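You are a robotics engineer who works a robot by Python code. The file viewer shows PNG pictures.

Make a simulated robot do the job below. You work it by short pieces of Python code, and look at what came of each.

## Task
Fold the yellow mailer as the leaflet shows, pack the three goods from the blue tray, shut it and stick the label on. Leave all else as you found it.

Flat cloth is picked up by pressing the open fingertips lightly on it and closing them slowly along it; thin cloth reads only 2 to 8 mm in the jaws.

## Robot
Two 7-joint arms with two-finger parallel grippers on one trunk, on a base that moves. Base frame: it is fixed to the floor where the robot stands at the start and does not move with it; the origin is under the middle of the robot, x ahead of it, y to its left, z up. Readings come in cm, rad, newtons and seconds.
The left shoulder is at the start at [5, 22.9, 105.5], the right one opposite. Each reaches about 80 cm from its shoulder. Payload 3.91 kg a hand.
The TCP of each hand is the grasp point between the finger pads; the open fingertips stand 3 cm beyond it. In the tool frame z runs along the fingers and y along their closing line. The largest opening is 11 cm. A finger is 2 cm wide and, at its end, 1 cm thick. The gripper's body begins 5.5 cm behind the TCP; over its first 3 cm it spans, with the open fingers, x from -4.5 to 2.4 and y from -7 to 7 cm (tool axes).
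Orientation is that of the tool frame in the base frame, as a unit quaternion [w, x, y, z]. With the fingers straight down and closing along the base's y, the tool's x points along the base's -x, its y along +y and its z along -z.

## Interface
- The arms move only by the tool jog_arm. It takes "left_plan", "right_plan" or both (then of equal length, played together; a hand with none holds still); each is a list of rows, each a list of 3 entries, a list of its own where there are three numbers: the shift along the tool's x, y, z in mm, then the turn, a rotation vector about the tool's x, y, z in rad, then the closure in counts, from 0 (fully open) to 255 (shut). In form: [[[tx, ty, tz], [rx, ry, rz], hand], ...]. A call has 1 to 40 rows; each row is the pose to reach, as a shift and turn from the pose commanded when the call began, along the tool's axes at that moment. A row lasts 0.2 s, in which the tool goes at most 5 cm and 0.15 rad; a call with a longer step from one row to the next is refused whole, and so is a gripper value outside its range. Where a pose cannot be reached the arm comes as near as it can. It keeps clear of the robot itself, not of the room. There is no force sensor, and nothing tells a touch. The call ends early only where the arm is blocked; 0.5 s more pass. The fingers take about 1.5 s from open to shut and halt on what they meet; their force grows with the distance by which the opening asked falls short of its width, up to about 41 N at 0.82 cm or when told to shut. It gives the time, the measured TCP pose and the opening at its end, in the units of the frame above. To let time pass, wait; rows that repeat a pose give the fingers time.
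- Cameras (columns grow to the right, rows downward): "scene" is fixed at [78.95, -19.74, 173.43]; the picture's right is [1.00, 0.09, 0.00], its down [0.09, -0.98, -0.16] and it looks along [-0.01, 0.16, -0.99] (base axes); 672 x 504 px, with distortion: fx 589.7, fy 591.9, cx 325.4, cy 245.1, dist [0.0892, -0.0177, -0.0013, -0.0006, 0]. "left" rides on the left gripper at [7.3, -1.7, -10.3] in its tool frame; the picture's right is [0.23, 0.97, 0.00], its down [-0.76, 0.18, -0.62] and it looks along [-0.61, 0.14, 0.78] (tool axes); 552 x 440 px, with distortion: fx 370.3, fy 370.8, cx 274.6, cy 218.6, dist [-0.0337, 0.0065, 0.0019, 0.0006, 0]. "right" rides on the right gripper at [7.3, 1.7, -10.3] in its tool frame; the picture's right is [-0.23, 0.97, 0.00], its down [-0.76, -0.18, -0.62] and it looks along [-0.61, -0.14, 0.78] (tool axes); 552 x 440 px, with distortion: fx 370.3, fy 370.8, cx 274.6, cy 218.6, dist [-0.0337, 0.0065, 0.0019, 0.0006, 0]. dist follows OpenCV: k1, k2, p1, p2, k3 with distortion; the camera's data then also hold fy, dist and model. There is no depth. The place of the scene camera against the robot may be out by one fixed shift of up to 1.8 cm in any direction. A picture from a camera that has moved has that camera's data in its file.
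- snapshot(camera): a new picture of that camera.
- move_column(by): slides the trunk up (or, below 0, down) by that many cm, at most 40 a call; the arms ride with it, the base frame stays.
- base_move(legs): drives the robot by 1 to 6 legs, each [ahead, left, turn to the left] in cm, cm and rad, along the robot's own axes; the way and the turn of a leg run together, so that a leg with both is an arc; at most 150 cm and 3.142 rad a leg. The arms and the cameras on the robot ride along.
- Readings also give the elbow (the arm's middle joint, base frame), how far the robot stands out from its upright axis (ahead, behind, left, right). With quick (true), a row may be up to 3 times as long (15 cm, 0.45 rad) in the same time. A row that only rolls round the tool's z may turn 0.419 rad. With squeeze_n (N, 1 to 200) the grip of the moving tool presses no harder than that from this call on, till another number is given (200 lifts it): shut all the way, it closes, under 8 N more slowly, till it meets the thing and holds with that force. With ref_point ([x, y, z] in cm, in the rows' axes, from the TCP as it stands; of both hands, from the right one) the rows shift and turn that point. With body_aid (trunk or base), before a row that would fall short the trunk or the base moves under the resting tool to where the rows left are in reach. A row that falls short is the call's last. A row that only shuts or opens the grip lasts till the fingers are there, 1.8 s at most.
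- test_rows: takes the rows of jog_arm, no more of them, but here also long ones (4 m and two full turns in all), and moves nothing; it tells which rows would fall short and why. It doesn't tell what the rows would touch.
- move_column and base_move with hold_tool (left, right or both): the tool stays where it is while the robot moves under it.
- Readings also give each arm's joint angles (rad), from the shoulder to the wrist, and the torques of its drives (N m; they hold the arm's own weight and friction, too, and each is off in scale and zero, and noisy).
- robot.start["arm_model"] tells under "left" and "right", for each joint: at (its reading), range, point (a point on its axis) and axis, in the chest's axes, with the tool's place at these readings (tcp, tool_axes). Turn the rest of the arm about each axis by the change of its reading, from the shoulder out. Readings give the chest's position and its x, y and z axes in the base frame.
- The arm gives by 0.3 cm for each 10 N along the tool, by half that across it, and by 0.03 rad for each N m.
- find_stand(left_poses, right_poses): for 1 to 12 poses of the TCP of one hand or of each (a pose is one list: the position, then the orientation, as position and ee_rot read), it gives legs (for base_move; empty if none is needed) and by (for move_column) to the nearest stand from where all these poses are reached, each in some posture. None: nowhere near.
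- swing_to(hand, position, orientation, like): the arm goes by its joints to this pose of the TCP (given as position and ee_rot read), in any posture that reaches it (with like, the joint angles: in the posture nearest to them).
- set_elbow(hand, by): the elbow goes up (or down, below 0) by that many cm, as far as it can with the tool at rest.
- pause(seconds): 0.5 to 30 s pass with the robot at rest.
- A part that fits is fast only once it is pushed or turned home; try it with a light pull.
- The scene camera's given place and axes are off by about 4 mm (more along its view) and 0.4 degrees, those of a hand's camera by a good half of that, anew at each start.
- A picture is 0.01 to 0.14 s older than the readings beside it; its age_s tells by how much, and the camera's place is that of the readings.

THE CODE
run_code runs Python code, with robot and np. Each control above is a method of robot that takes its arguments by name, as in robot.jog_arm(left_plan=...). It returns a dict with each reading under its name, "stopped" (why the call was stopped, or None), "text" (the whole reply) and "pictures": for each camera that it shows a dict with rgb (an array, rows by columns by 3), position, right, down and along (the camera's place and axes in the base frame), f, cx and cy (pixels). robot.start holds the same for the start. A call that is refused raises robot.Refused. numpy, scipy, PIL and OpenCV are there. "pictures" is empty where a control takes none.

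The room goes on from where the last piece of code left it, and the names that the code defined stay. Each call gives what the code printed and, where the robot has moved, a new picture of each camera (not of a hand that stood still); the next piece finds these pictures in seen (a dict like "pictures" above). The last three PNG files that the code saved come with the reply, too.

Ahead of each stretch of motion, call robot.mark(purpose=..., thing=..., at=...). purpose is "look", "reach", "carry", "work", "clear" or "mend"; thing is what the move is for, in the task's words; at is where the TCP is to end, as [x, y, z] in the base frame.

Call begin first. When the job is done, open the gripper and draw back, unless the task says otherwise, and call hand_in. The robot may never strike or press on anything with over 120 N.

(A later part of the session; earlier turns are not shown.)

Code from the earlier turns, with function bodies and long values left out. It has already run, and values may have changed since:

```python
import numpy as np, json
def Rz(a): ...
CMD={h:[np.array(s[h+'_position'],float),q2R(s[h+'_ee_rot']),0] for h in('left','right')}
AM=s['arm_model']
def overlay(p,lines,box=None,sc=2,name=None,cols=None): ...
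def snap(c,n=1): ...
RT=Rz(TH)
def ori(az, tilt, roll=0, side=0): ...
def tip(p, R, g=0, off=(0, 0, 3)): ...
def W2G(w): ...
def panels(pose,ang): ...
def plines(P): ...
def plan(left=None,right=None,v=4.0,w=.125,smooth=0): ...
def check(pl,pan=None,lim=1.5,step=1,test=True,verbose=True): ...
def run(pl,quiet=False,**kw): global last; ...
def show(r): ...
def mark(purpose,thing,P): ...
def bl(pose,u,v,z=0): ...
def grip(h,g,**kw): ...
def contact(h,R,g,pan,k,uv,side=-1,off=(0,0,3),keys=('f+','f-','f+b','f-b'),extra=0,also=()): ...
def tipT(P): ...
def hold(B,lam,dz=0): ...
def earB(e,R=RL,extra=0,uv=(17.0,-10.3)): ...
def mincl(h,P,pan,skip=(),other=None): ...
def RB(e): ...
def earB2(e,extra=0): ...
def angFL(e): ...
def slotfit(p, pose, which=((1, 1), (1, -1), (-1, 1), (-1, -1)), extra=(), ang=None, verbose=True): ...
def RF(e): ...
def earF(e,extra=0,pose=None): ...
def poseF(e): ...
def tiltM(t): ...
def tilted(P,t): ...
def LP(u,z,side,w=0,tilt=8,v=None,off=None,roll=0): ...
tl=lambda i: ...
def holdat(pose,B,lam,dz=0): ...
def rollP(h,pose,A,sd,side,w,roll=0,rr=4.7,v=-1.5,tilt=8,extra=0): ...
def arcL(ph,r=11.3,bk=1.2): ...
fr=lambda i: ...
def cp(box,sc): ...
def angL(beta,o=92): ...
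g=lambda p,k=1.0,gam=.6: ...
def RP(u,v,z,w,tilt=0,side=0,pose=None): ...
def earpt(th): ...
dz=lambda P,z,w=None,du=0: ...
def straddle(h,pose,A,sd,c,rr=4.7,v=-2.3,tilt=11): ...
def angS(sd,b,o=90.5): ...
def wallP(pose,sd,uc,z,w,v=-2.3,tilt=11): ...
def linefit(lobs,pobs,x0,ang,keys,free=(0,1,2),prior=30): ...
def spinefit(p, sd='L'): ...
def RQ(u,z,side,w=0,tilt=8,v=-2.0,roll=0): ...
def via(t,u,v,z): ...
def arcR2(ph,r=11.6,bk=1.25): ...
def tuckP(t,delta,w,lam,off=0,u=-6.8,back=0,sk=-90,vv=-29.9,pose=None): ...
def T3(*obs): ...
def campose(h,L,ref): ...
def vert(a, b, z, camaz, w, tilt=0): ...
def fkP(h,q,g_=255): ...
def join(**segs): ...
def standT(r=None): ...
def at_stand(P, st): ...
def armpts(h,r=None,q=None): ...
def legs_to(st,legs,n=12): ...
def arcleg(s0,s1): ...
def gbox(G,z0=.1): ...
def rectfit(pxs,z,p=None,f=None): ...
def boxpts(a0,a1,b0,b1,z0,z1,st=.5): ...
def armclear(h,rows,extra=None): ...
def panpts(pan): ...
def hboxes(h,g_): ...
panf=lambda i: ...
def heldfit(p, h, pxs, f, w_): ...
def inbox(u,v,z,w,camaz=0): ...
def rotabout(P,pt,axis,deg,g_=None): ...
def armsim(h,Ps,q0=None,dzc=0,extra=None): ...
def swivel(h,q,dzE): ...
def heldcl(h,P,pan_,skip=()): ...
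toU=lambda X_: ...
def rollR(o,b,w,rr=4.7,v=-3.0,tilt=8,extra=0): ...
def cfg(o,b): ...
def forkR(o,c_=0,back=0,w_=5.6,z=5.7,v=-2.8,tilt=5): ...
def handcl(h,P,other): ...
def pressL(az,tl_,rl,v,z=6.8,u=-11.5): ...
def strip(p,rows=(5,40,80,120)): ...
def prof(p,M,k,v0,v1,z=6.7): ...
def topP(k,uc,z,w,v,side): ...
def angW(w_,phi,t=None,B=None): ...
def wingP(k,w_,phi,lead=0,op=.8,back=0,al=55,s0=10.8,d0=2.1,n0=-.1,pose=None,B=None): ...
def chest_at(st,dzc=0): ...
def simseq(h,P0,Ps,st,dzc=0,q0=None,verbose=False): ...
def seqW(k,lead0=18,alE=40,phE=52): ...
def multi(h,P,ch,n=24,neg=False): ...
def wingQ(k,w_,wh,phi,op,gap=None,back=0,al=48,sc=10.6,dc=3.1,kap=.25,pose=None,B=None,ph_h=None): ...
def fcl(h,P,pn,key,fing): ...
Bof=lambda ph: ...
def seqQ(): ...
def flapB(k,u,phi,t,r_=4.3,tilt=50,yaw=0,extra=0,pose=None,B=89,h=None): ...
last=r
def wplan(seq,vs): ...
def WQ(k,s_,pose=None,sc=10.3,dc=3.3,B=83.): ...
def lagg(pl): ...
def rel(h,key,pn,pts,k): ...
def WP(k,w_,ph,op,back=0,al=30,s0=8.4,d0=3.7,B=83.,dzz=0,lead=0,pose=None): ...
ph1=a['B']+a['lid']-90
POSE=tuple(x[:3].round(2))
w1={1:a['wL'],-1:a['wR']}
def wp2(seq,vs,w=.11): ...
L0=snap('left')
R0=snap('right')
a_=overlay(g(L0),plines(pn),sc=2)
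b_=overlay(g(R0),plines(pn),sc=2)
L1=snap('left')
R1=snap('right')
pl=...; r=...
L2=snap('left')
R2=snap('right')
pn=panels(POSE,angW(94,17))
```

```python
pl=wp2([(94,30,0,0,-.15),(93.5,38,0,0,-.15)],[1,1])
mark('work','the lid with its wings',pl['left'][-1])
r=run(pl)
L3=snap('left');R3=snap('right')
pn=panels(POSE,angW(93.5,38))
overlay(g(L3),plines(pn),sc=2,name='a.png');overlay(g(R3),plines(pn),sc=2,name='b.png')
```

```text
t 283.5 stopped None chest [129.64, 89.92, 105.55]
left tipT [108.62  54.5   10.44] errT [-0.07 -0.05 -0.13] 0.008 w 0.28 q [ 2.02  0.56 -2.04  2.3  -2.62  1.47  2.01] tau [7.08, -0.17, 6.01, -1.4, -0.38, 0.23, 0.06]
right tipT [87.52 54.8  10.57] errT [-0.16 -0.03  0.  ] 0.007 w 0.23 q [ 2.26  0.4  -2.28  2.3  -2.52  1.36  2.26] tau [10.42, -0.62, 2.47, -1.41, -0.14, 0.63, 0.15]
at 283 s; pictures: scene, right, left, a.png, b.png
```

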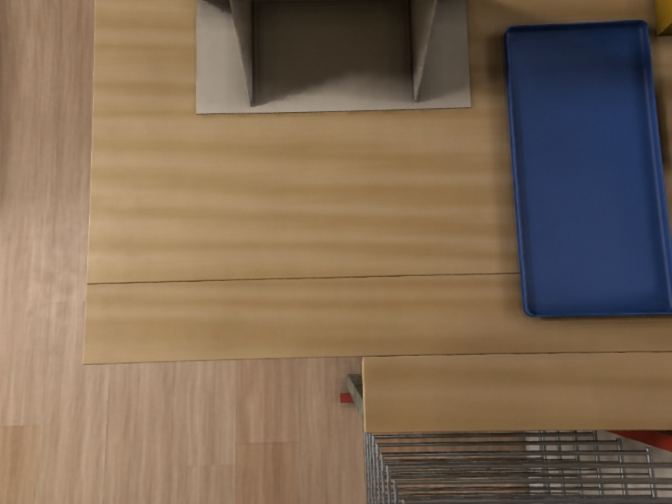

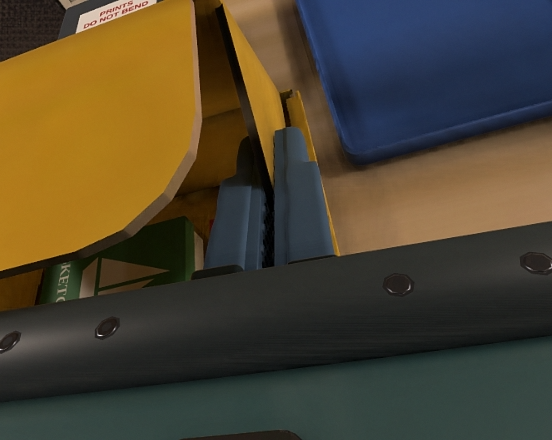

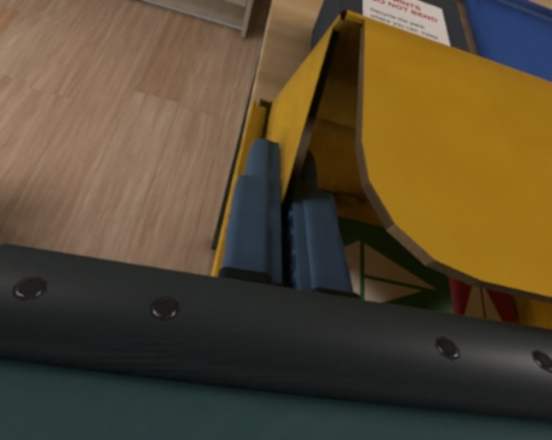

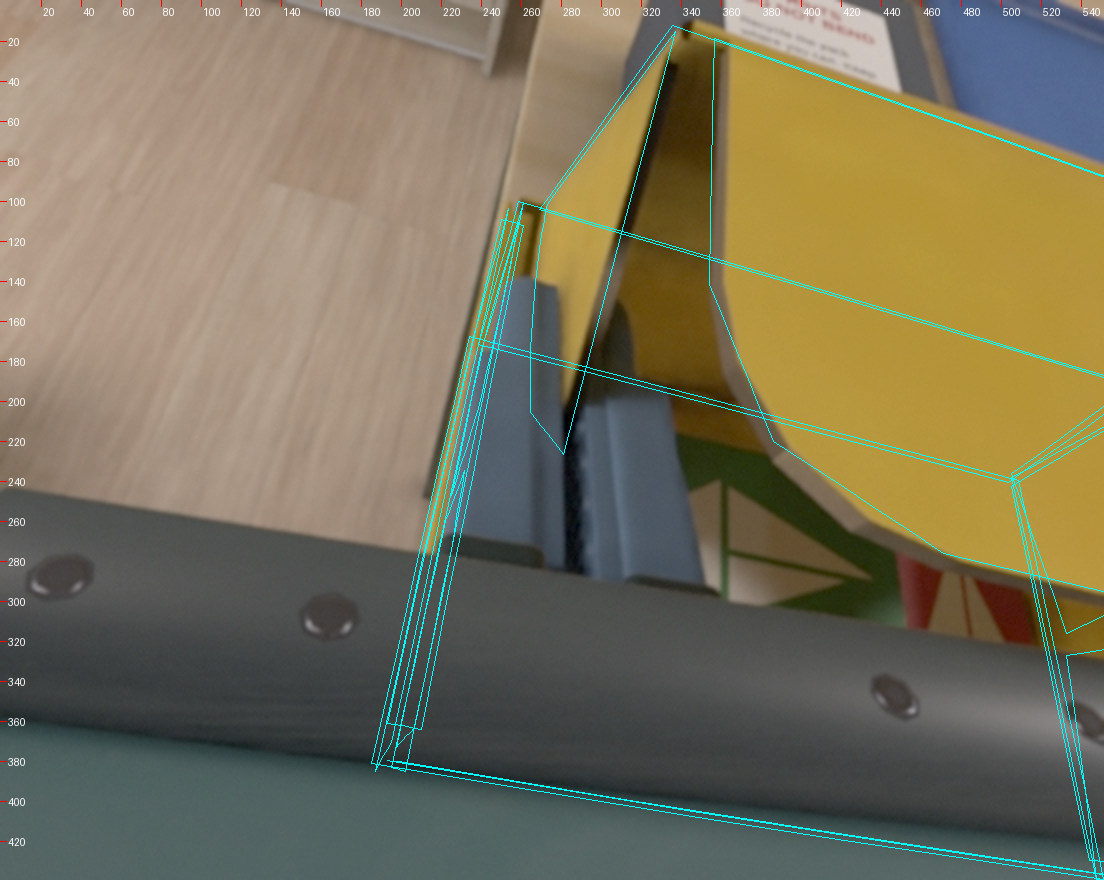

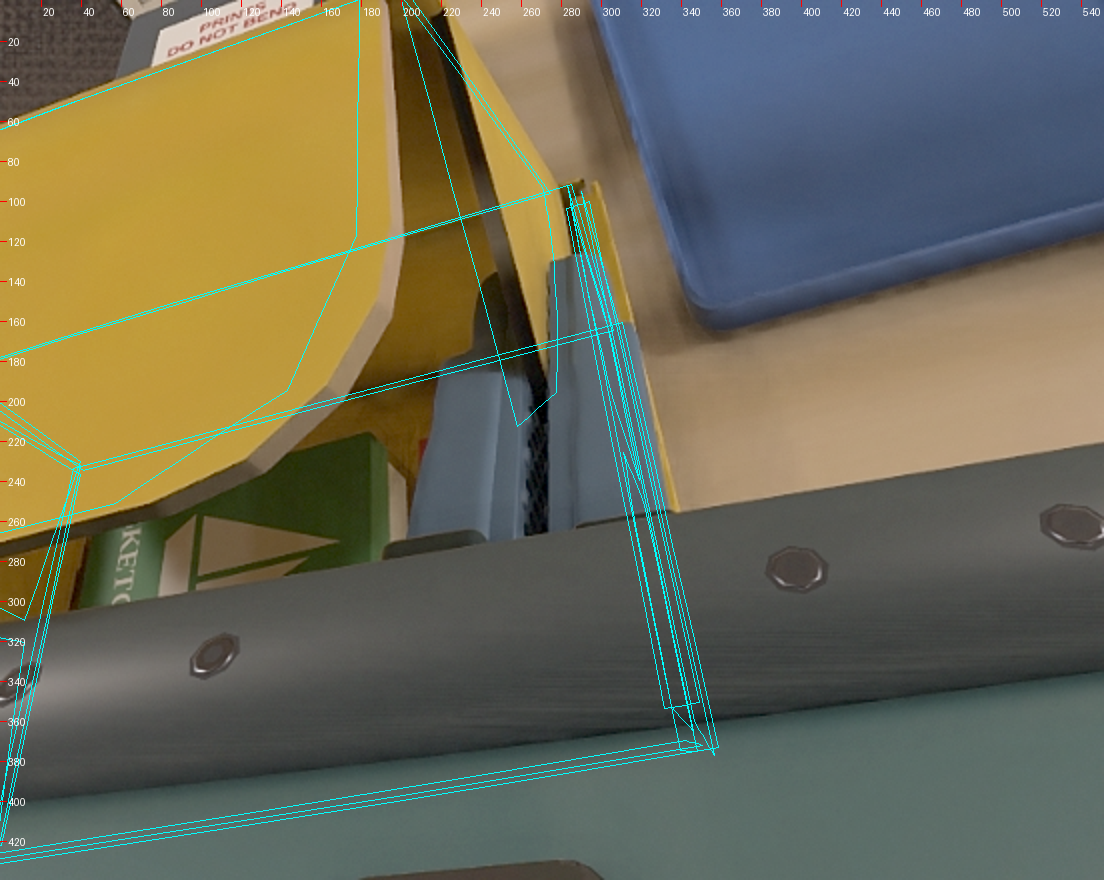

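```python
pl=wp2([(92,49,0,0,-.15)],[1])
check(pl,lambda i:{k:v for k,v in panels(POSE,angW(92,38+11*(i+1)/len(pl['left']))).items() if k[0]!='w'},lim=.8)
```

```text
left rows 3 min joint margin 0.03 end q [ 2.15  0.35 -2.38  2.34 -2.83  1.56  2.4 ]
right rows 3 min joint margin 0.08 end q [ 2.15  0.3  -2.37  2.34 -2.78  1.6   2.42]
every row is in reach
at 283 s; pictures: scene
```

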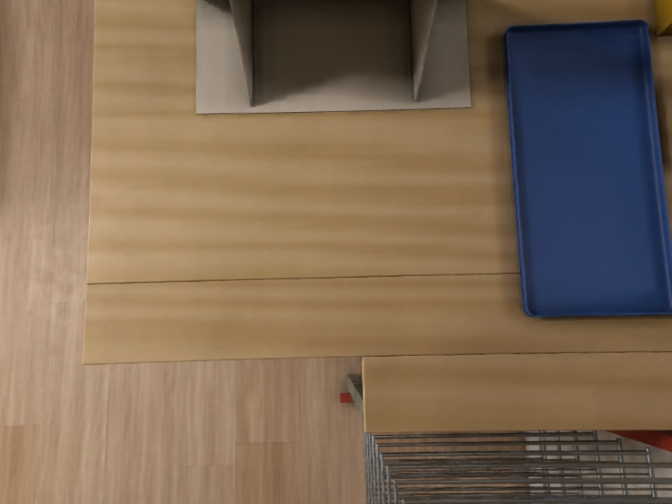

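```python
st=standT();print(st, np.round(AM['left']['range'],2).tolist())
print(hboxes('left',255))
for ph in(46,49):
  for h,k in(('left',1),('right',-1)):
    pn=panels(POSE,angW(90,ph))
    for al2,d2 in((30,3.7),(24,3.7),(18,3.7)):
        Ps=[WP(k,92,ph,0,0,dzz=-.15),WP(k,91,ph,1.0,0),WP(k,91,ph,1.2,2.2,al=(30+al2)/2),WP(k,91,ph,1.2,4.6,al=al2)]
        s,q=simseq(h,CMD[h],Ps,st)
        print(ph,h,al2,s,q.round(2),[mincl(h,P,pn,skip=('wL','wR')) for P in Ps[1:]],mincl(h,Ps[-1],{k_:pn[k_] for k_ in('wL','wR')}))
```

```text
(np.float64(98.0), np.float64(105.8), np.float64(-90.3)) [[-1.15, 2.97], [-0.4, 2.57], [-2.57, 2.57], [0.03, 2.51], [-2.86, 2.86], [-2.01, 2.01], [-3.0, 3.0]]
{'f+': (-1, 1, 0.0, 1.0, 0, 3), 'f-': (-1, 1, -1.0, -0.0, 0, 3), 'f+b': (-1.05, 1.05, 0.0, 1.6, -5.5, 0), 'f-b': (-1.05, 1.05, -1.6, -0.0, -5.5, 0), 'body': (-4.5, 2.4, -6.2, 6.2, -11, -5.5), 'rear': (-4, 4, -4, 4, -15, -11), 'cam': (5.8, 10, -3.5, 0.10000000000000009, -13.5, -9), 'wrist': (-4.3, 4.3, -4.3, 4.3, -22.5, -15)}
46 left 30 err 0.008 margin 0.03 jump 0.13 q6 1.52 easel 56.4 [ 2.07  0.48 -2.17  2.48 -2.77  1.68  2.19] [(1.3, 'body/tuck'), (2.1, 'body/tuck'), (2.7, 'f+b/tuck')] (0.8, 'f-/wL')
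46 left 24 err 0.000 margin 0.03 jump 0.13 q6 1.52 easel 56.4 [ 2.12  0.54 -2.11  2.48 -2.61  1.57  2.12] [(1.3, 'body/tuck'), (1.7, 'body/tuck'), (1.8, 'f+b/tuck')] (0.8, 'f-/wL')
46 left 18 err 0.000 margin 0.03 jump 0.13 q6 1.46 easel 56.4 [ 2.18  0.58 -2.06  2.44 -2.44  1.46  2.03] [(1.3, 'body/tuck'), (1.3, 'body/tuck'), (0.8, 'f+b/tuck')] (0.8, 'f+/wL')
46 right 30 err 0.000 margin 0.03 jump 0.11 q6 1.44 easel 34.7 [ 2.23  0.32 -2.29  2.48 -2.65  1.64  2.4 ] [(1.3, 'body/tuck'), (2.1, 'body/tuck'), (2.7, 'f-b/tuck')] (0.8, 'f+/wR')
46 right 24 err 0.000 margin 0.05 jump 0.12 q6 1.44 easel 34.7 [ 2.3   0.38 -2.24  2.46 -2.51  1.5   2.32] [(1.3, 'body/tuck'), (1.7, 'body/tuck'), (1.8, 'f-b/tuck')] (0.8, 'f+/wR')
46 right 18 err 0.000 margin 0.08 jump 0.11 q6 1.37 easel 34.7 [ 2.36  0.43 -2.21  2.43 -2.36  1.37  2.21] [(1.3, 'body/tuck'), (1.3, 'body/tuck'), (0.8, 'f-b/tuck')] (0.8, 'f+/wR')
49 left 30 err 0.010 margin 0.03 jump 0.31 q6 1.55 easel 56.2 [ 2.19  0.31 -2.36  2.48 -2.77  1.68  2.44] [(1.3, 'body/tuck'), (2.0, 'f-/oL'), (2.5, 'f-/oL')] (0.8, 'f-/wL')
49 left 24 err 0.006 margin 0.03 jump 0.31 q6 1.53 easel 56.2 [ 2.27  0.37 -2.31  2.48 -2.63  1.53  2.36] [(1.3, 'body/tuck'), (1.7, 'body/tuck'), (1.8, 'f+b/tuck')] (0.8, 'f-/wL')
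49 left 18 err 0.001 margin 0.03 jump 0.31 q6 1.40 easel 56.2 [ 2.34  0.43 -2.27  2.47 -2.49  1.4   2.27] [(1.3, 'body/tuck'), (1.3, 'body/tuck'), (0.8, 'f+b/tuck')] (0.8, 'f+/wL')
49 right 30 err 0.000 margin 0.03 jump 0.15 q6 1.47 easel 34.1 [ 2.18  0.28 -2.33  2.48 -2.72  1.72  2.45] [(1.3, 'body/tuck'), (2.0, 'f+/oR'), (2.5, 'f+/oR')] (0.8, 'f+/wR')
49 right 24 err 0.000 margin 0.04 jump 0.15 q6 1.47 easel 34.1 [ 2.25  0.34 -2.27  2.48 -2.59  1.58  2.37] [(1.3, 'body/tuck'), (1.7, 'body/tuck'), (1.8, 'f-b/tuck')] (0.8, 'f+/wR')
49 right 18 err 0.000 margin 0.06 jump 0.15 q6 1.44 easel 34.1 [ 2.32  0.4  -2.23  2.45 -2.45  1.44  2.28] [(1.3, 'body/tuck'), (1.3, 'body/tuck'), (0.8, 'f-b/tuck')] (0.8, 'f+/wR')
at 283 s; pictures: none, as the robot has not moved
```

```python
HK={'left':1,'right':-1}
def lidP(h,u,s,phi,tilt=20,yaw=0,roll=180,extra=0,B=83,pose=None,side=0):
    pose=pose or POSE;pn=panels(pose,angW(90,phi,None,B));return contact(h,ori(pose[2]-90+yaw,tilt,roll,side),255,pn,'lid',(u,-13.95-s),extra=extra)
def outP(k,ph,du,dzz,dv,tilt,yaw=0,roll=180,g_=255):
    return tip(bl(POSE,k*du,dv,dzz),ori(POSE[2]-90+yaw,tilt,roll),g_)
for hA,hB in(('left','right'),('right','left')):
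    kA=HK[hA];kB=-kA
    for tilt,yaw,roll in((10,0,180),(20,0,180),(20,-25,180),(25,-45,180),(20,-30,-90),(20,0,-90),(20,-30,90)):
        rl=roll if roll==180 else roll*kA
        As=[lidP(hA,kA*2.5,8.5,ph,tilt,kA*yaw,rl) for ph in(49,62,72,91)]
        Bs=[flapB(kB,kB*3,ph,t,r_,50,kB*-15,B=83,h=hB) for ph,t,r_ in((49,52,4.3),(62,105,4.3),(72,100,2.2))]
        P0=WP(kA,91,48,1.2,4.6,al=21)
        s,q=simseq(hA,CMD[hA],[P0,outP(kA,48,14,16,5,50)]+As,st)
        pn=[panels(POSE,angW(90,ph,t,83)) for ph,t in((49,52),(62,105),(72,100))]
        print(hA,tilt,yaw,rl,s,q.round(2),[handcl(hA,a,b) for a,b in zip(As,Bs)],[mincl(hA,a,p_,skip=('lid',)) for a,p_ in zip(As,pn)])
    s,q=simseq(hB,CMD[hB],[WP(kB,91,48,1.2,4.6,al=21),outP(kB,48,14,16,6,55)]+Bs,st);print(hB,s,q.round(2))
```

```text
left 10 0 180 err 0.002 margin 0.04 jump 0.19 q6 1.33 easel 45.6 [ 1.97  0.28 -1.83  1.51 -1.33  1.39  1.17] [(4.3, 'body'), (3.1, 'body'), (3.2, 'body')] [(3.3, 'f+b/tuck'), (4.0, 'f+b/tuck'), (4.5, 'f-b/tuck')]
left 20 0 180 err 0.002 margin 0.04 jump 0.17 q6 1.30 easel 46.7 [ 2.01  0.31 -1.85  1.68 -1.51  1.3   1.33] [(2.0, 'wrist'), (2.0, 'body'), (2.1, 'rear')] [(2.8, 'f-b/tuck'), (3.4, 'f+b/tuck'), (4.0, 'f+b/tuck')]
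left 20 -25 180 err 0.002 margin 0.04 jump 0.17 q6 1.19 easel 49.4 [ 1.99  0.41 -1.84  1.71 -1.46  1.19  0.84] [(2.9, 'body'), (3.7, 'body'), (3.6, 'body')] [(2.5, 'f+b/tuck'), (3.1, 'f+b/tuck'), (3.6, 'f+b/tuck')]
left 25 -45 180 err 0.002 margin 0.04 jump 0.17 q6 1.06 easel 52.3 [ 1.96  0.51 -1.83  1.76 -1.43  1.06  0.45] [(5.0, 'body'), (4.4, 'body'), (4.0, 'body')] [(2.3, 'f+b/tuck'), (2.9, 'f+b/tuck'), (3.4, 'f+b/tuck')]
left 20 -30 -90 err 0.002 margin 0.04 jump 0.17 q6 1.04 easel 49.8 [ 2.02  0.41 -1.87  1.71 -1.41  1.14 -0.84] [(3.8, 'cam'), (0.8, 'cam'), (0.2, 'cam')] [(2.2, 'f+b/tuck'), (2.9, 'f+b/tuck'), (3.3, 'f+b/tuck')]
left 20 0 -90 err 0.002 margin 0.04 jump 0.17 q6 1.19 easel 46.7 [ 2.05  0.3  -1.89  1.68 -1.48  1.27 -0.24] [(2.0, 'wrist'), (2.3, 'rear'), (2.1, 'rear')] [(2.2, 'f+b/tuck'), (2.9, 'f+b/tuck'), (3.5, 'f+b/tuck')]
left 20 -30 90 err 0.002 margin 0.04 jump 0.17 q6 1.22 easel 49.8 [ 1.94  0.43 -1.77  1.71 -1.48  1.22  2.31] [(4.8, 'body'), (4.2, 'body'), (3.6, 'body')] [(2.2, 'f-b/tuck'), (2.9, 'f-b/tuck'), (3.3, 'f-b/tuck')]
right err 0.000 margin 0.04 jump 0.19 q6 1.03 easel 37.0 [ 2.34  0.36 -2.12  2.32 -2.15  1.05  1.95]
right 10 0 180 err 0.002 margin 0.05 jump 0.19 q6 1.10 easel 34.2 [ 2.13  0.2  -2.05  1.5  -1.14  1.23  1.15] [(4.3, 'body'), (3.1, 'body'), (3.2, 'body')] [(3.3, 'f+b/tuck'), (4.0, 'f+b/tuck'), (4.5, 'f-b/tuck')]
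right 20 0 180 err 0.002 margin 0.05 jump 0.18 q6 1.10 easel 35.7 [ 2.19  0.22 -2.08  1.67 -1.32  1.12  1.33] [(2.0, 'wrist'), (2.0, 'body'), (2.1, 'rear')] [(2.8, 'f-b/tuck'), (3.4, 'f+b/tuck'), (4.0, 'f+b/tuck')]
right 20 -25 180 err 0.002 margin 0.05 jump 0.18 q6 1.02 easel 33.7 [ 2.17  0.33 -2.06  1.71 -1.29  1.02  0.84] [(3.0, 'body'), (3.7, 'body'), (3.7, 'body')] [(2.5, 'f-b/tuck'), (3.2, 'f-b/tuck'), (3.6, 'f-b/tuck')]
right 25 -45 180 err 0.000 margin 0.05 jump 0.18 q6 0.90 easel 31.5 [ 2.13  0.44 -2.04  1.76 -1.29  0.9   0.45] [(5.1, 'body'), (4.5, 'body'), (4.1, 'body')] [(2.4, 'f-b/tuck'), (3.0, 'f-b/tuck'), (3.4, 'f-b/tuck')]
right 20 -30 90 err 0.002 margin 0.05 jump 0.18 q6 0.84 easel 33.1 [ 2.15  0.35 -2.04  1.7  -1.29  1.02 -0.84] [(3.8, 'cam'), (0.8, 'cam'), (0.2, 'cam')] [(2.2, 'f-b/tuck'), (2.9, 'f-b/tuck'), (3.3, 'f-b/tuck')]
right 20 0 90 err 0.002 margin 0.05 jump 0.18 q6 0.98 easel 35.4 [ 2.18  0.23 -2.07  1.67 -1.33  1.13 -0.24] [(2.0, 'wrist'), (2.3, 'rear'), (2.1, 'rear')] [(2.2, 'f-b/tuck'), (2.9, 'f-b/tuck'), (3.5, 'f-b/tuck')]
right 20 -30 -90 err 0.002 margin 0.05 jump 0.18 q6 1.01 easel 33.3 [ 2.16  0.34 -2.05  1.7  -1.27  1.01  2.3 ] [(4.9, 'body'), (4.2, 'body'), (3.7, 'body')] [(2.2, 'f+b/tuck'), (2.9, 'f+b/tuck'), (3.3, 'f+b/tuck')]
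left err 0.000 margin 0.04 jump 0.19 q6 1.23 easel 56.3 [ 2.09  0.51 -1.9   2.34 -2.2   1.24  1.76]
at 283 s; pictures: none, as the robot has not moved
```

```python
pl=wp2([(92,48,0,0,-.15)],[1])
mark('work','the lid with its wings',pl['left'][-1])
r=run(pl);r48=r
L4=snap('left');R4=snap('right')
pn=panels(POSE,angW(92,48))
overlay(g(L4),plines(pn),sc=2,name='a.png');overlay(g(R4),plines(pn),sc=2,name='b.png')
```

```text
t 284.5 stopped None chest [129.63, 89.92, 105.57]
left tipT [108.76  55.09   8.99] errT [-0.05 -0.11 -0.1 ] 0.007 w 0.28 q [ 2.07  0.42 -2.3   2.34 -2.86  1.58  2.28] tau [7.15, 1.22, 4.54, -1.19, -0.03, 0.44, 0.03]
right tipT [87.53 55.3   8.88] errT [-0.05 -0.17 -0.22] 0.008 w 0.23 q [ 2.16  0.3  -2.38  2.33 -2.78  1.57  2.42] tau [11.23, -1.17, 2.54, -0.28, 0.01, 0.21, 0.03]
at 284 s; pictures: scene, right, left, a.png, b.png
```

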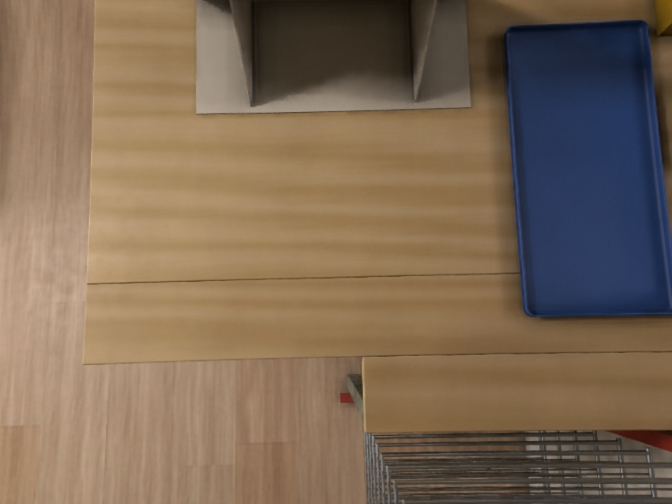

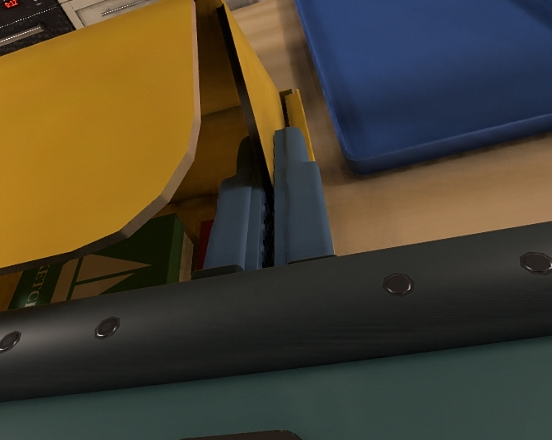

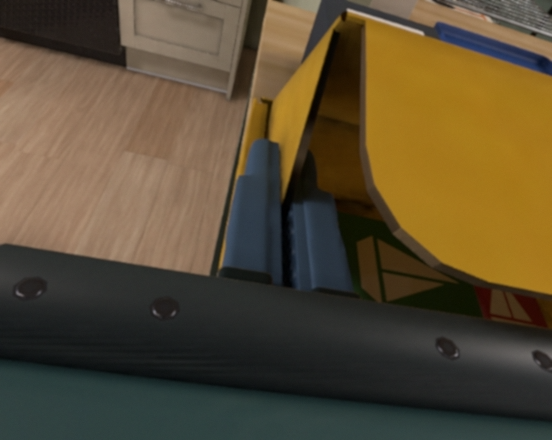

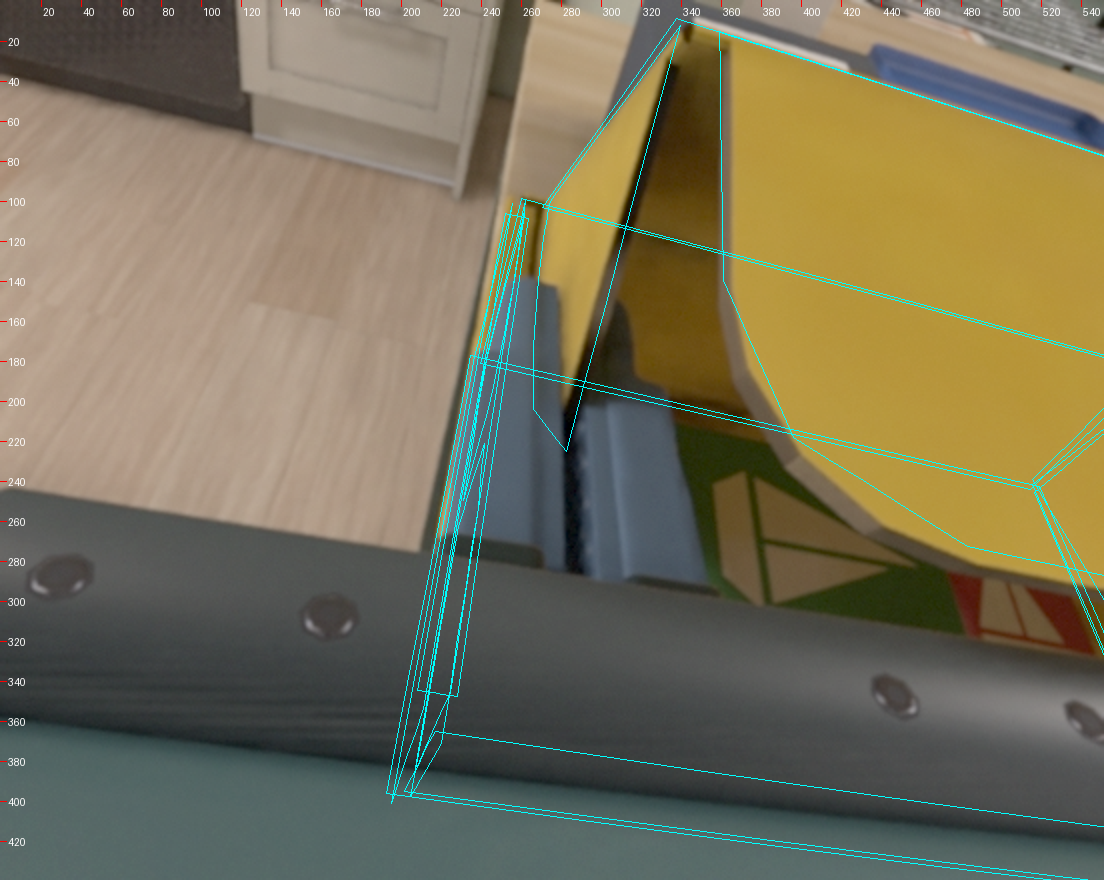

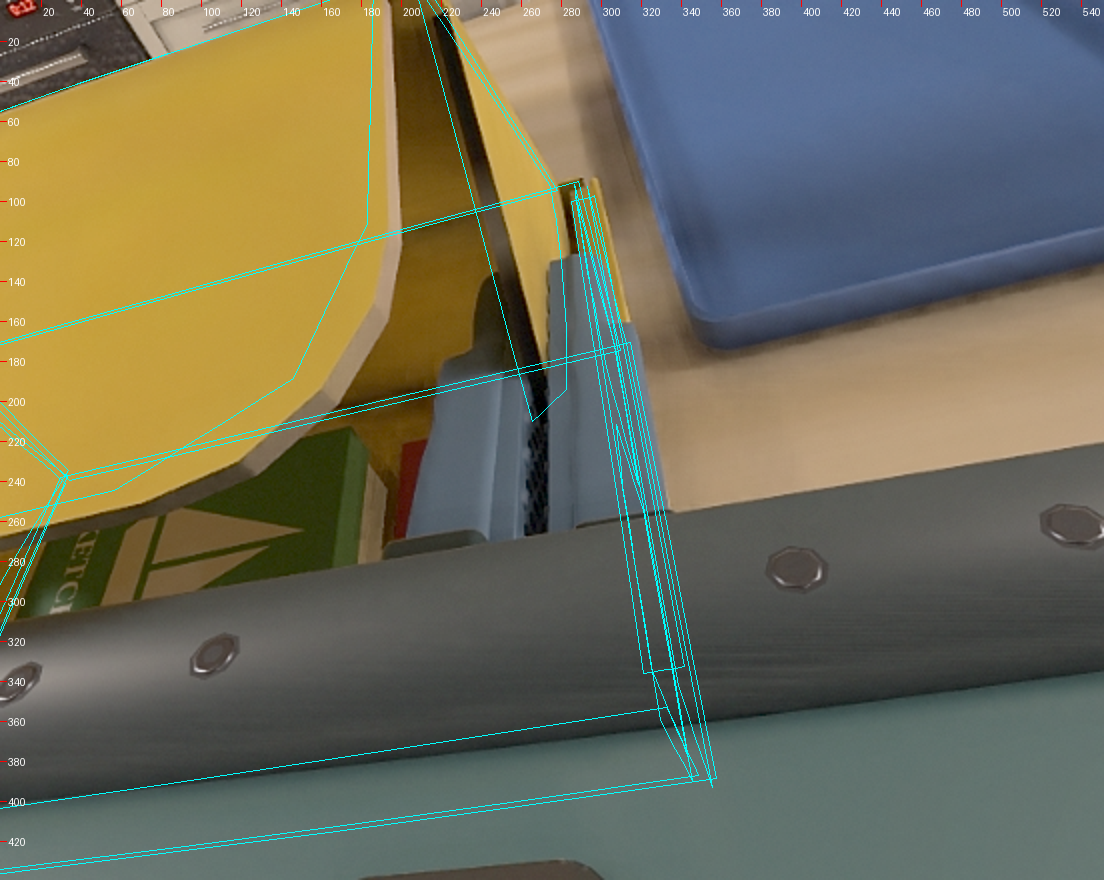

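```python
POSE=(98.08,54.8,-0.76)
pn=panels(POSE,angW(90,48))
def shiftP(P,d,g_=None): return (P[0]+RT.apply(Rz(POSE[2]).apply(d)),P[1],P[2] if g_ is None else g_)
PO=(98.19,54.82,-.76)
A0=lidP('right',-2.5,8.5,48,22,35)
wps=[(*WP(-1,92,48,1.3,0,dzz=-.1,pose=PO),.01),(*WP(-1,91,48,1.3,2.2,al=26,pose=PO),2),(*WP(-1,91,48,1.3,4.7,al=22,pose=PO),2),
     outP(-1,48,13.8,12.6,4.6,64,8,g_=W2G(.8)),outP(-1,48,14.3,16.3,2.2,50,20),outP(-1,48,11,17.6,-1,38,28),shiftP(A0,[-2.6,-.9,2.6]),(*shiftP(A0,[0,-.3,.5]),2),(*A0,1)]
sv=CMD['right'][2];CMD['right'][2]=W2G(1.3)
pl=plan(right=wps[1:],v=3.5,w=.125,smooth=1);CMD['right'][2]=sv
for P in pl['right']:print(tipT(P),round(P[2]),mincl('right',P,pn,skip=('wR',)),mincl('right',P,{'wR':pn['wR']}),handcl('right',P,CMD['left']))
check(pl,None,lim=1)
```

```text
[87.6 57.2  9.7] 225 (1.3, 'body/tuck') (0.5, 'f+/wR') (8.3, 'body')
[87.3 58.7 10.5] 225 (1.6, 'f-b/tuck') (0.6, 'f-/wR') (8.7, 'body')
[86.4 59.5 11.4] 228 (1.0, 'f-b/tuck') (0.5, 'f-/wR') (10.1, 'body')
[85.  59.4 12.5] 235 (1.2, 'f-b/tuck') (1.3, 'f-/wR') (12.4, 'body')
[84.2 58.8 13.8] 242 (2.2, 'f-b/tuck') (1.9, 'f-/wR') (14.0, 'body')
[84.1 57.9 15.1] 249 (1.9, 'f-/lid') (2.1, 'f-/wR') (15.2, 'body')
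[84.4 56.8 16.2] 255 (2.0, 'f-/lid') (2.1, 'f-/wR') (16.0, 'body')
[85.6 55.4 17. ] 255 (1.5, 'f-/lid') (1.5, 'f-/wR') (16.1, 'body')
[87.3 54.1 17.2] 255 (2.1, 'f-/lid') (2.0, 'f-/wR') (15.6, 'body')
[89.4 52.9 16.7] 255 (2.5, 'f-/lid') (3.1, 'f+/wR') (14.4, 'body')
[91.5 52.1 15.9] 255 (2.4, 'f-/lid') (4.2, 'f+/wR') (13.0, 'body')
[93.4 51.7 14.9] 255 (2.0, 'f-/lid') (5.4, 'body/wR') (11.4, 'body')
[94.8 51.8 13.9] 255 (1.1, 'f-/lid') (4.5, 'body/wR') (9.7, 'body')
[95.5 52.2 12.9] 255 (0.2, 'f-/lid') (3.6, 'body/wR') (8.4, 'body')
right 3 ik err 0.018 [ 2.42  0.65 -2.3   2.48 -2.49  1.18  2.03]
right rows 14 min joint margin 0.03 end q [ 2.32  0.28 -2.18  1.54 -0.96  0.97  0.4 ]
every row is in reach
at 284 s; pictures: scene
```

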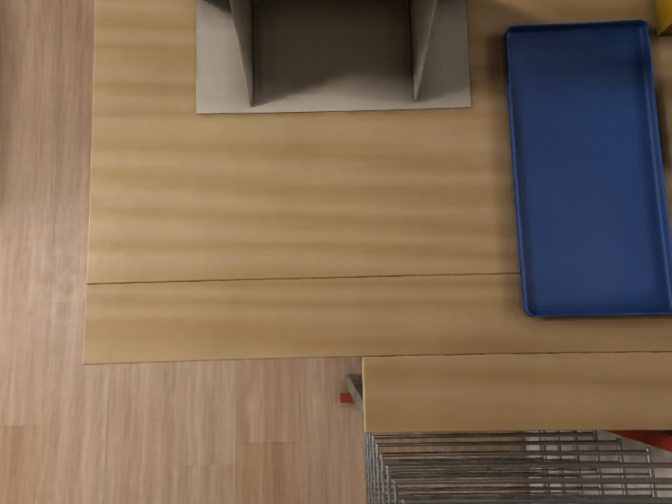

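```python
def leaveW(k,ph=48):
    return [(*WP(k,91,ph,1.3,2.2,al=26,pose=PO),2.2),(*WP(k,91,ph,1.3,5.1,al=21,pose=PO),1.6),(*shiftP(WP(k,91,ph,1.1,5.2,al=18,pose=PO),[k*2.2,0,.5]),2.2)]
def plan_open(h,wps,g0,**kw):
    sv=CMD[h][2];CMD[h][2]=g0
    try:return plan(**{h:wps},**kw)
    finally:CMD[h][2]=sv
wps=leaveW(-1)+[outP(-1,48,14.6,14.3,3.6,57,12,g_=W2G(.4)),outP(-1,48,14,17.2,1,46,22),outP(-1,48,10.5,17.8,-1.2,36,28),shiftP(A0,[-2.6,-.9,2.6]),(*shiftP(A0,[0,-.3,.5]),2),(*A0,1)]
pl=plan_open('right',wps,W2G(1.3),v=3.5,w=.125)
for P in pl['right']:print(tipT(P),round(P[2]),mincl('right',P,pn,skip=('wR',)),mincl('right',P,{'wR':pn['wR']}),handcl('right',P,CMD['left']))
check(pl,None,lim=1)
```

```text
[87.6 57.4  9.8] 225 (1.5, 'body/tuck') (0.6, 'f+/wR') (8.4, 'body')
[87.6 58.8 10.4] 225 (1.7, 'f-b/tuck') (0.6, 'f+/wR') (8.4, 'body')
[87.6 60.2 11. ] 225 (1.3, 'f-b/tuck') (1.1, 'f+/wR') (8.5, 'body')
[85.7 60.3 11.7] 229 (1.0, 'f-b/tuck') (1.2, 'f-/wR') (10.4, 'body')
[84.7 59.6 12.7] 236 (1.3, 'f-b/tuck') (1.6, 'f-/wR') (12.2, 'body')
[83.9 58.9 13.8] 243 (2.5, 'f-b/tuck') (2.3, 'f-/wR') (14.0, 'body')
[83.7 57.9 15. ] 248 (2.3, 'f-/lid') (2.4, 'f-/wR') (15.3, 'body')
[83.9 56.7 16.4] 252 (2.4, 'f-/lid') (2.5, 'f-/wR') (16.3, 'body')
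[84.9 55.5 17.3] 255 (2.1, 'f-/lid') (2.2, 'f-/wR') (16.7, 'body')
[86.9 54.2 17.7] 255 (2.4, 'f-/lid') (2.2, 'f-/wR') (16.0, 'body')
[89.2 53.  17.1] 255 (2.7, 'f-/lid') (3.2, 'f-/wR') (14.7, 'body')
[91.5 52.  16.1] 255 (2.6, 'f-/lid') (4.3, 'f+/wR') (13.1, 'body')
[93.5 51.5 15. ] 255 (2.2, 'f-/lid') (5.5, 'body/wR') (11.5, 'body')
[95.  51.8 13.8] 255 (1.1, 'f-/lid') (4.5, 'body/wR') (9.6, 'body')
[95.5 52.2 12.9] 255 (0.2, 'f-/lid') (3.6, 'body/wR') (8.4, 'body')
right 3 ik err 0.015 [ 2.35  0.49 -2.23  2.48 -2.44  1.41  2.22]
right rows 15 min joint margin 0.03 end q [ 2.3   0.29 -2.14  1.54 -1.    0.99  0.41]
every row is in reach
at 284 s; pictures: scene
```

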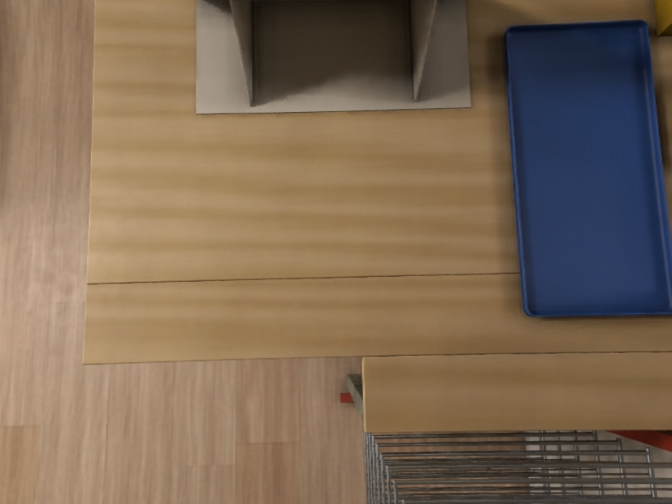

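```python
mark('reach','the lid',A0)
grip('right',W2G(1.3),squeeze_n=200)
print(last['right_width'],last['left_width'])
r=run(pl)
L5=snap('left');R5=snap('right')
overlay(g(L5),plines(pn),sc=2,name='a.png');overlay(g(R5),plines(pn),sc=2,name='b.png')
```

```text
1.34 0.28
t 288.4 stopped None chest [129.62, 89.91, 105.56]
left tipT [108.8   55.09   8.97] errT [-0.02 -0.1  -0.12] 0.008 w 0.28 q [ 2.08  0.42 -2.31  2.34 -2.85  1.57  2.29] tau [6.96, 0.89, 4.12, -0.93, -0.04, 0.37, 0.13]
right tipT [95.46 52.14 12.74] errT [-0.08 -0.07 -0.12] 0.004 w 0.02 q [ 2.2   0.34 -2.    1.54 -1.15  1.09  0.48] tau [14.79, -1.16, 4.84, -1.97, 0.06, -0.51, 0.12]
at 288 s; pictures: scene, right, a.png, b.png
```

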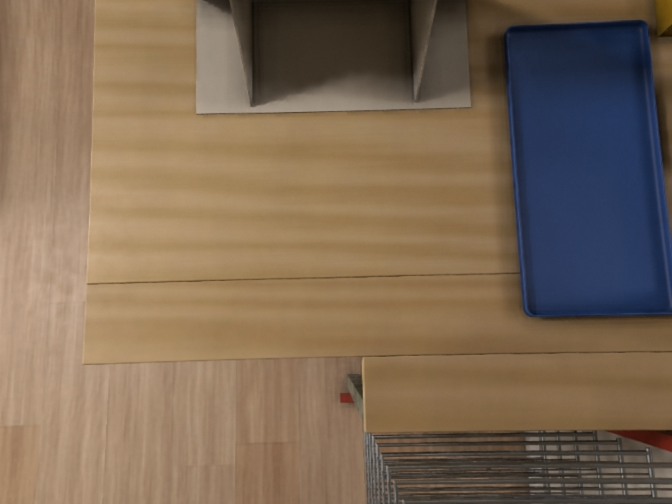

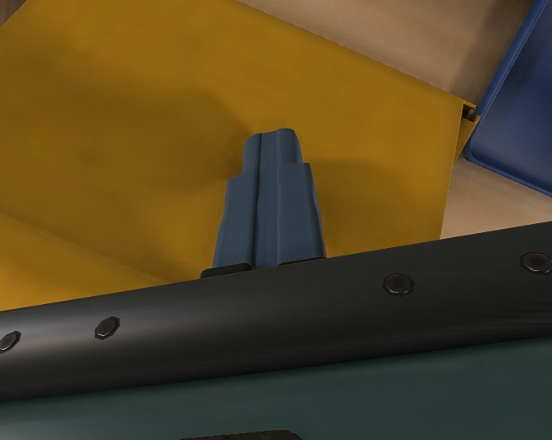

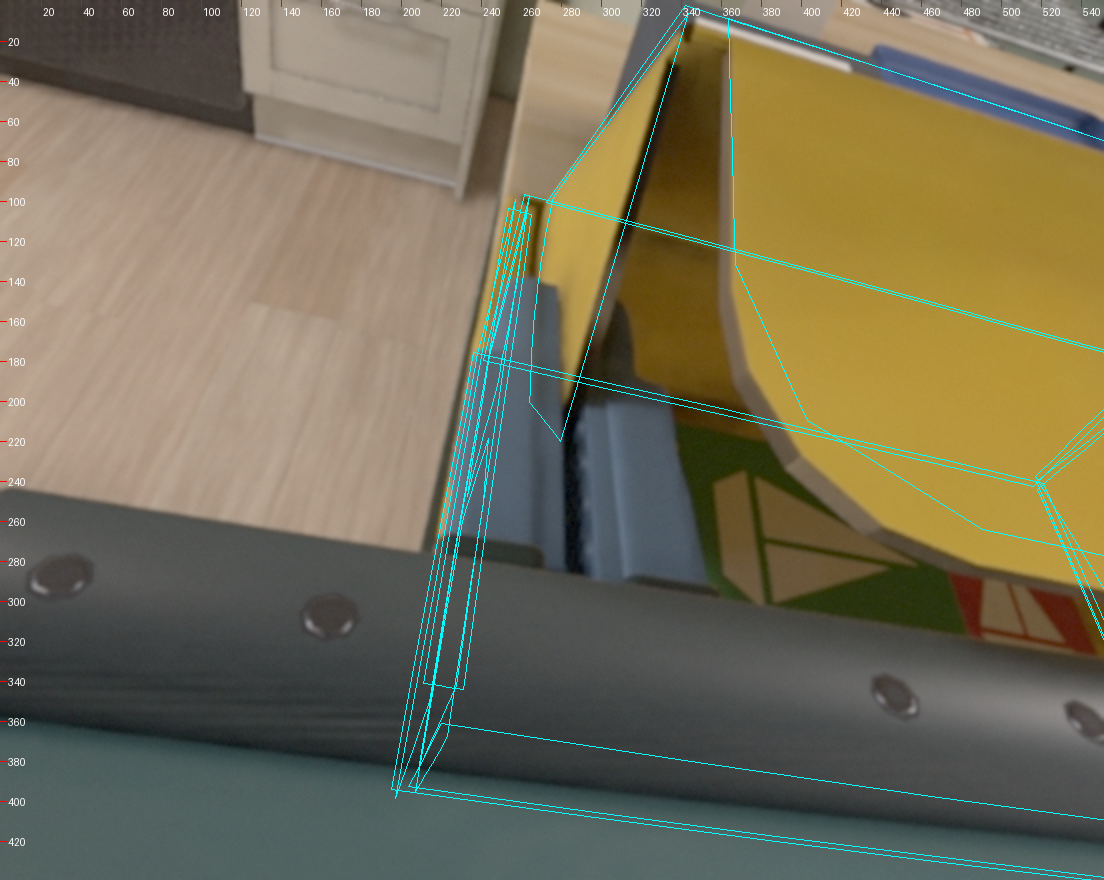

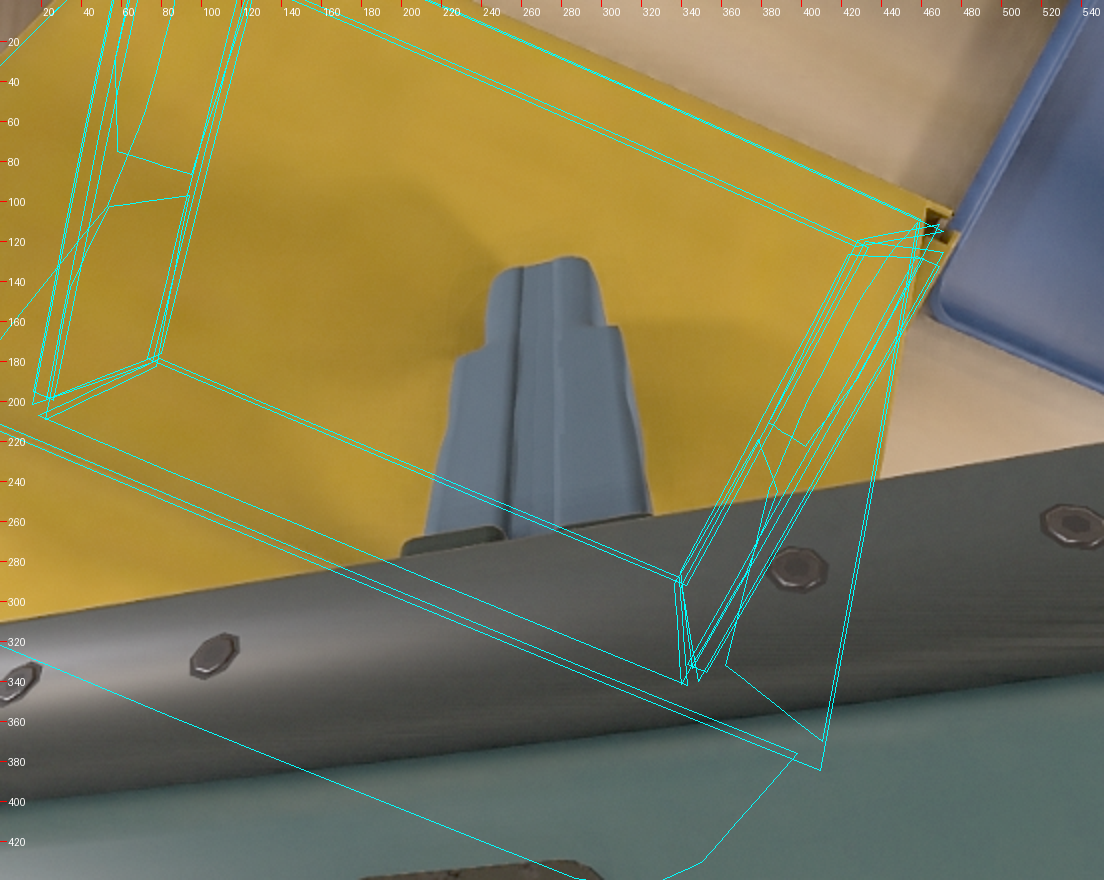

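```python
POSE=(98.1,54.65,-0.76)
pn=panels(POSE,angW(90,48.5))
FB=lambda ph,t,r_=4.3,tilt=50,extra=0,B=83:flapB(1,3,ph,t,r_,tilt,-15,extra,B=B,h='left')
B0=FB(48.5,53,4.0)
print(tipT(B0))
wps=leaveW(1)+[outP(1,48,14.4,14.3,5.0,59,-6,g_=W2G(.4)),outP(1,48,13,17.3,5.4,53,-10),outP(1,48,8,18.1,6.0,50,-14),(*shiftP(B0,[.4,0,1.2]),2.5)]
pl=plan_open('left',wps,W2G(1.3),v=3.5,w=.125)
for P in pl['left']:print(tipT(P),round(P[2]),mincl('left',P,pn,skip=('wL',)),mincl('left',P,{'wL':pn['wL']}),handcl('left',P,CMD['right']))
check(pl,None,lim=1)
```

```text
[101.2  61.4  16. ]
[108.9  57.2   9.8] 225 (1.5, 'body/tuck') (0.7, 'f+/wL') (8.3, 'body')
[108.9  58.6  10.4] 225 (1.5, 'f+b/tuck') (0.7, 'f+/wL') (8.3, 'body')
[108.9  60.   11.1] 225 (1.2, 'f+b/tuck') (1.3, 'f+/wL') (8.6, 'body')
[110.9  59.9  11.8] 229 (1.0, 'f+b/tuck') (1.4, 'f+/wL') (9.8, 'body')
[112.   59.6  13.4] 240 (2.0, 'f+b/tuck') (2.4, 'f+/wL') (10.7, 'body')
[111.9  59.6  15.7] 250 (2.4, 'f+/tuck') (3.2, 'f+/wL') (10.9, 'body')
[109.7  60.1  17.5] 255 (1.6, 'f+/tuck') (3.8, 'f-/wL') (9.4, 'body')
[106.3  60.5  18.1] 255 (2.1, 'f-/tuck') (4.5, 'f-/wL') (6.7, 'f+')
[103.9  61.   17.6] 255 (1.8, 'f-/tuck') (5.8, 'f-/wL') (5.1, 'f+')
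[101.6  61.4  17.2] 255 (1.4, 'f-/tuck') (7.7, 'f-/wL') (3.6, 'f+')
left 3 ik err 0.022 [ 2.3   0.58 -2.2   2.48 -2.48  1.4   2.12]
left rows 10 min joint margin 0.03 end q [ 2.54  0.48 -2.04  2.25 -1.82  0.98  1.64]
every row is in reach
at 288 s; pictures: scene
```

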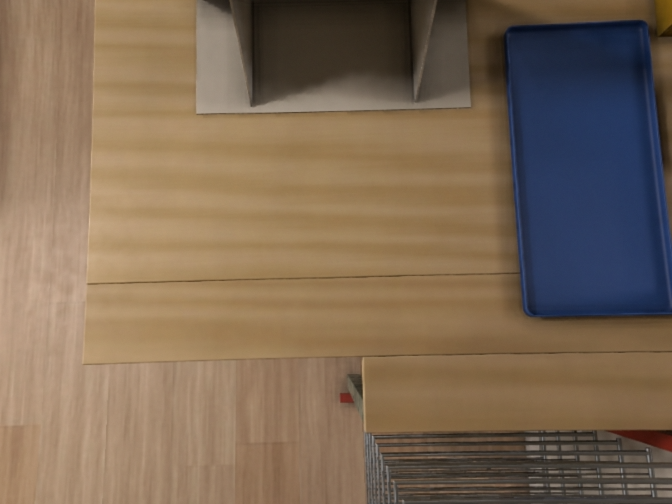

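```python
mark('reach','the tuck flap',B0)
grip('left',W2G(1.3),squeeze_n=200)
r=run(pl)
L6=snap('left');R6=snap('right')
overlay(g(L6),plines(pn),sc=2,name='a.png');overlay(g(R6),plines(pn),sc=2,name='b.png')
```

```text
t 291.6 stopped None chest [129.64, 89.91, 105.62]
left tipT [101.6   61.05  16.94] errT [ 0.   -0.33 -0.22] 0.005 w 0.0 q [ 2.49  0.49 -2.02  2.25 -1.84  1.01  1.63] tau [5.93, 0.91, 5.22, -4.17, -0.85, 0.0, -0.05]
right tipT [95.57 52.2  12.78] errT [ 0.04 -0.01 -0.08] 0.004 w 0.02 q [ 2.2   0.35 -2.    1.54 -1.15  1.09  0.48] tau [13.48, -0.6, 4.13, -1.85, -0.1, -0.35, 0.06]
at 292 s; pictures: scene, left, a.png, b.png
```

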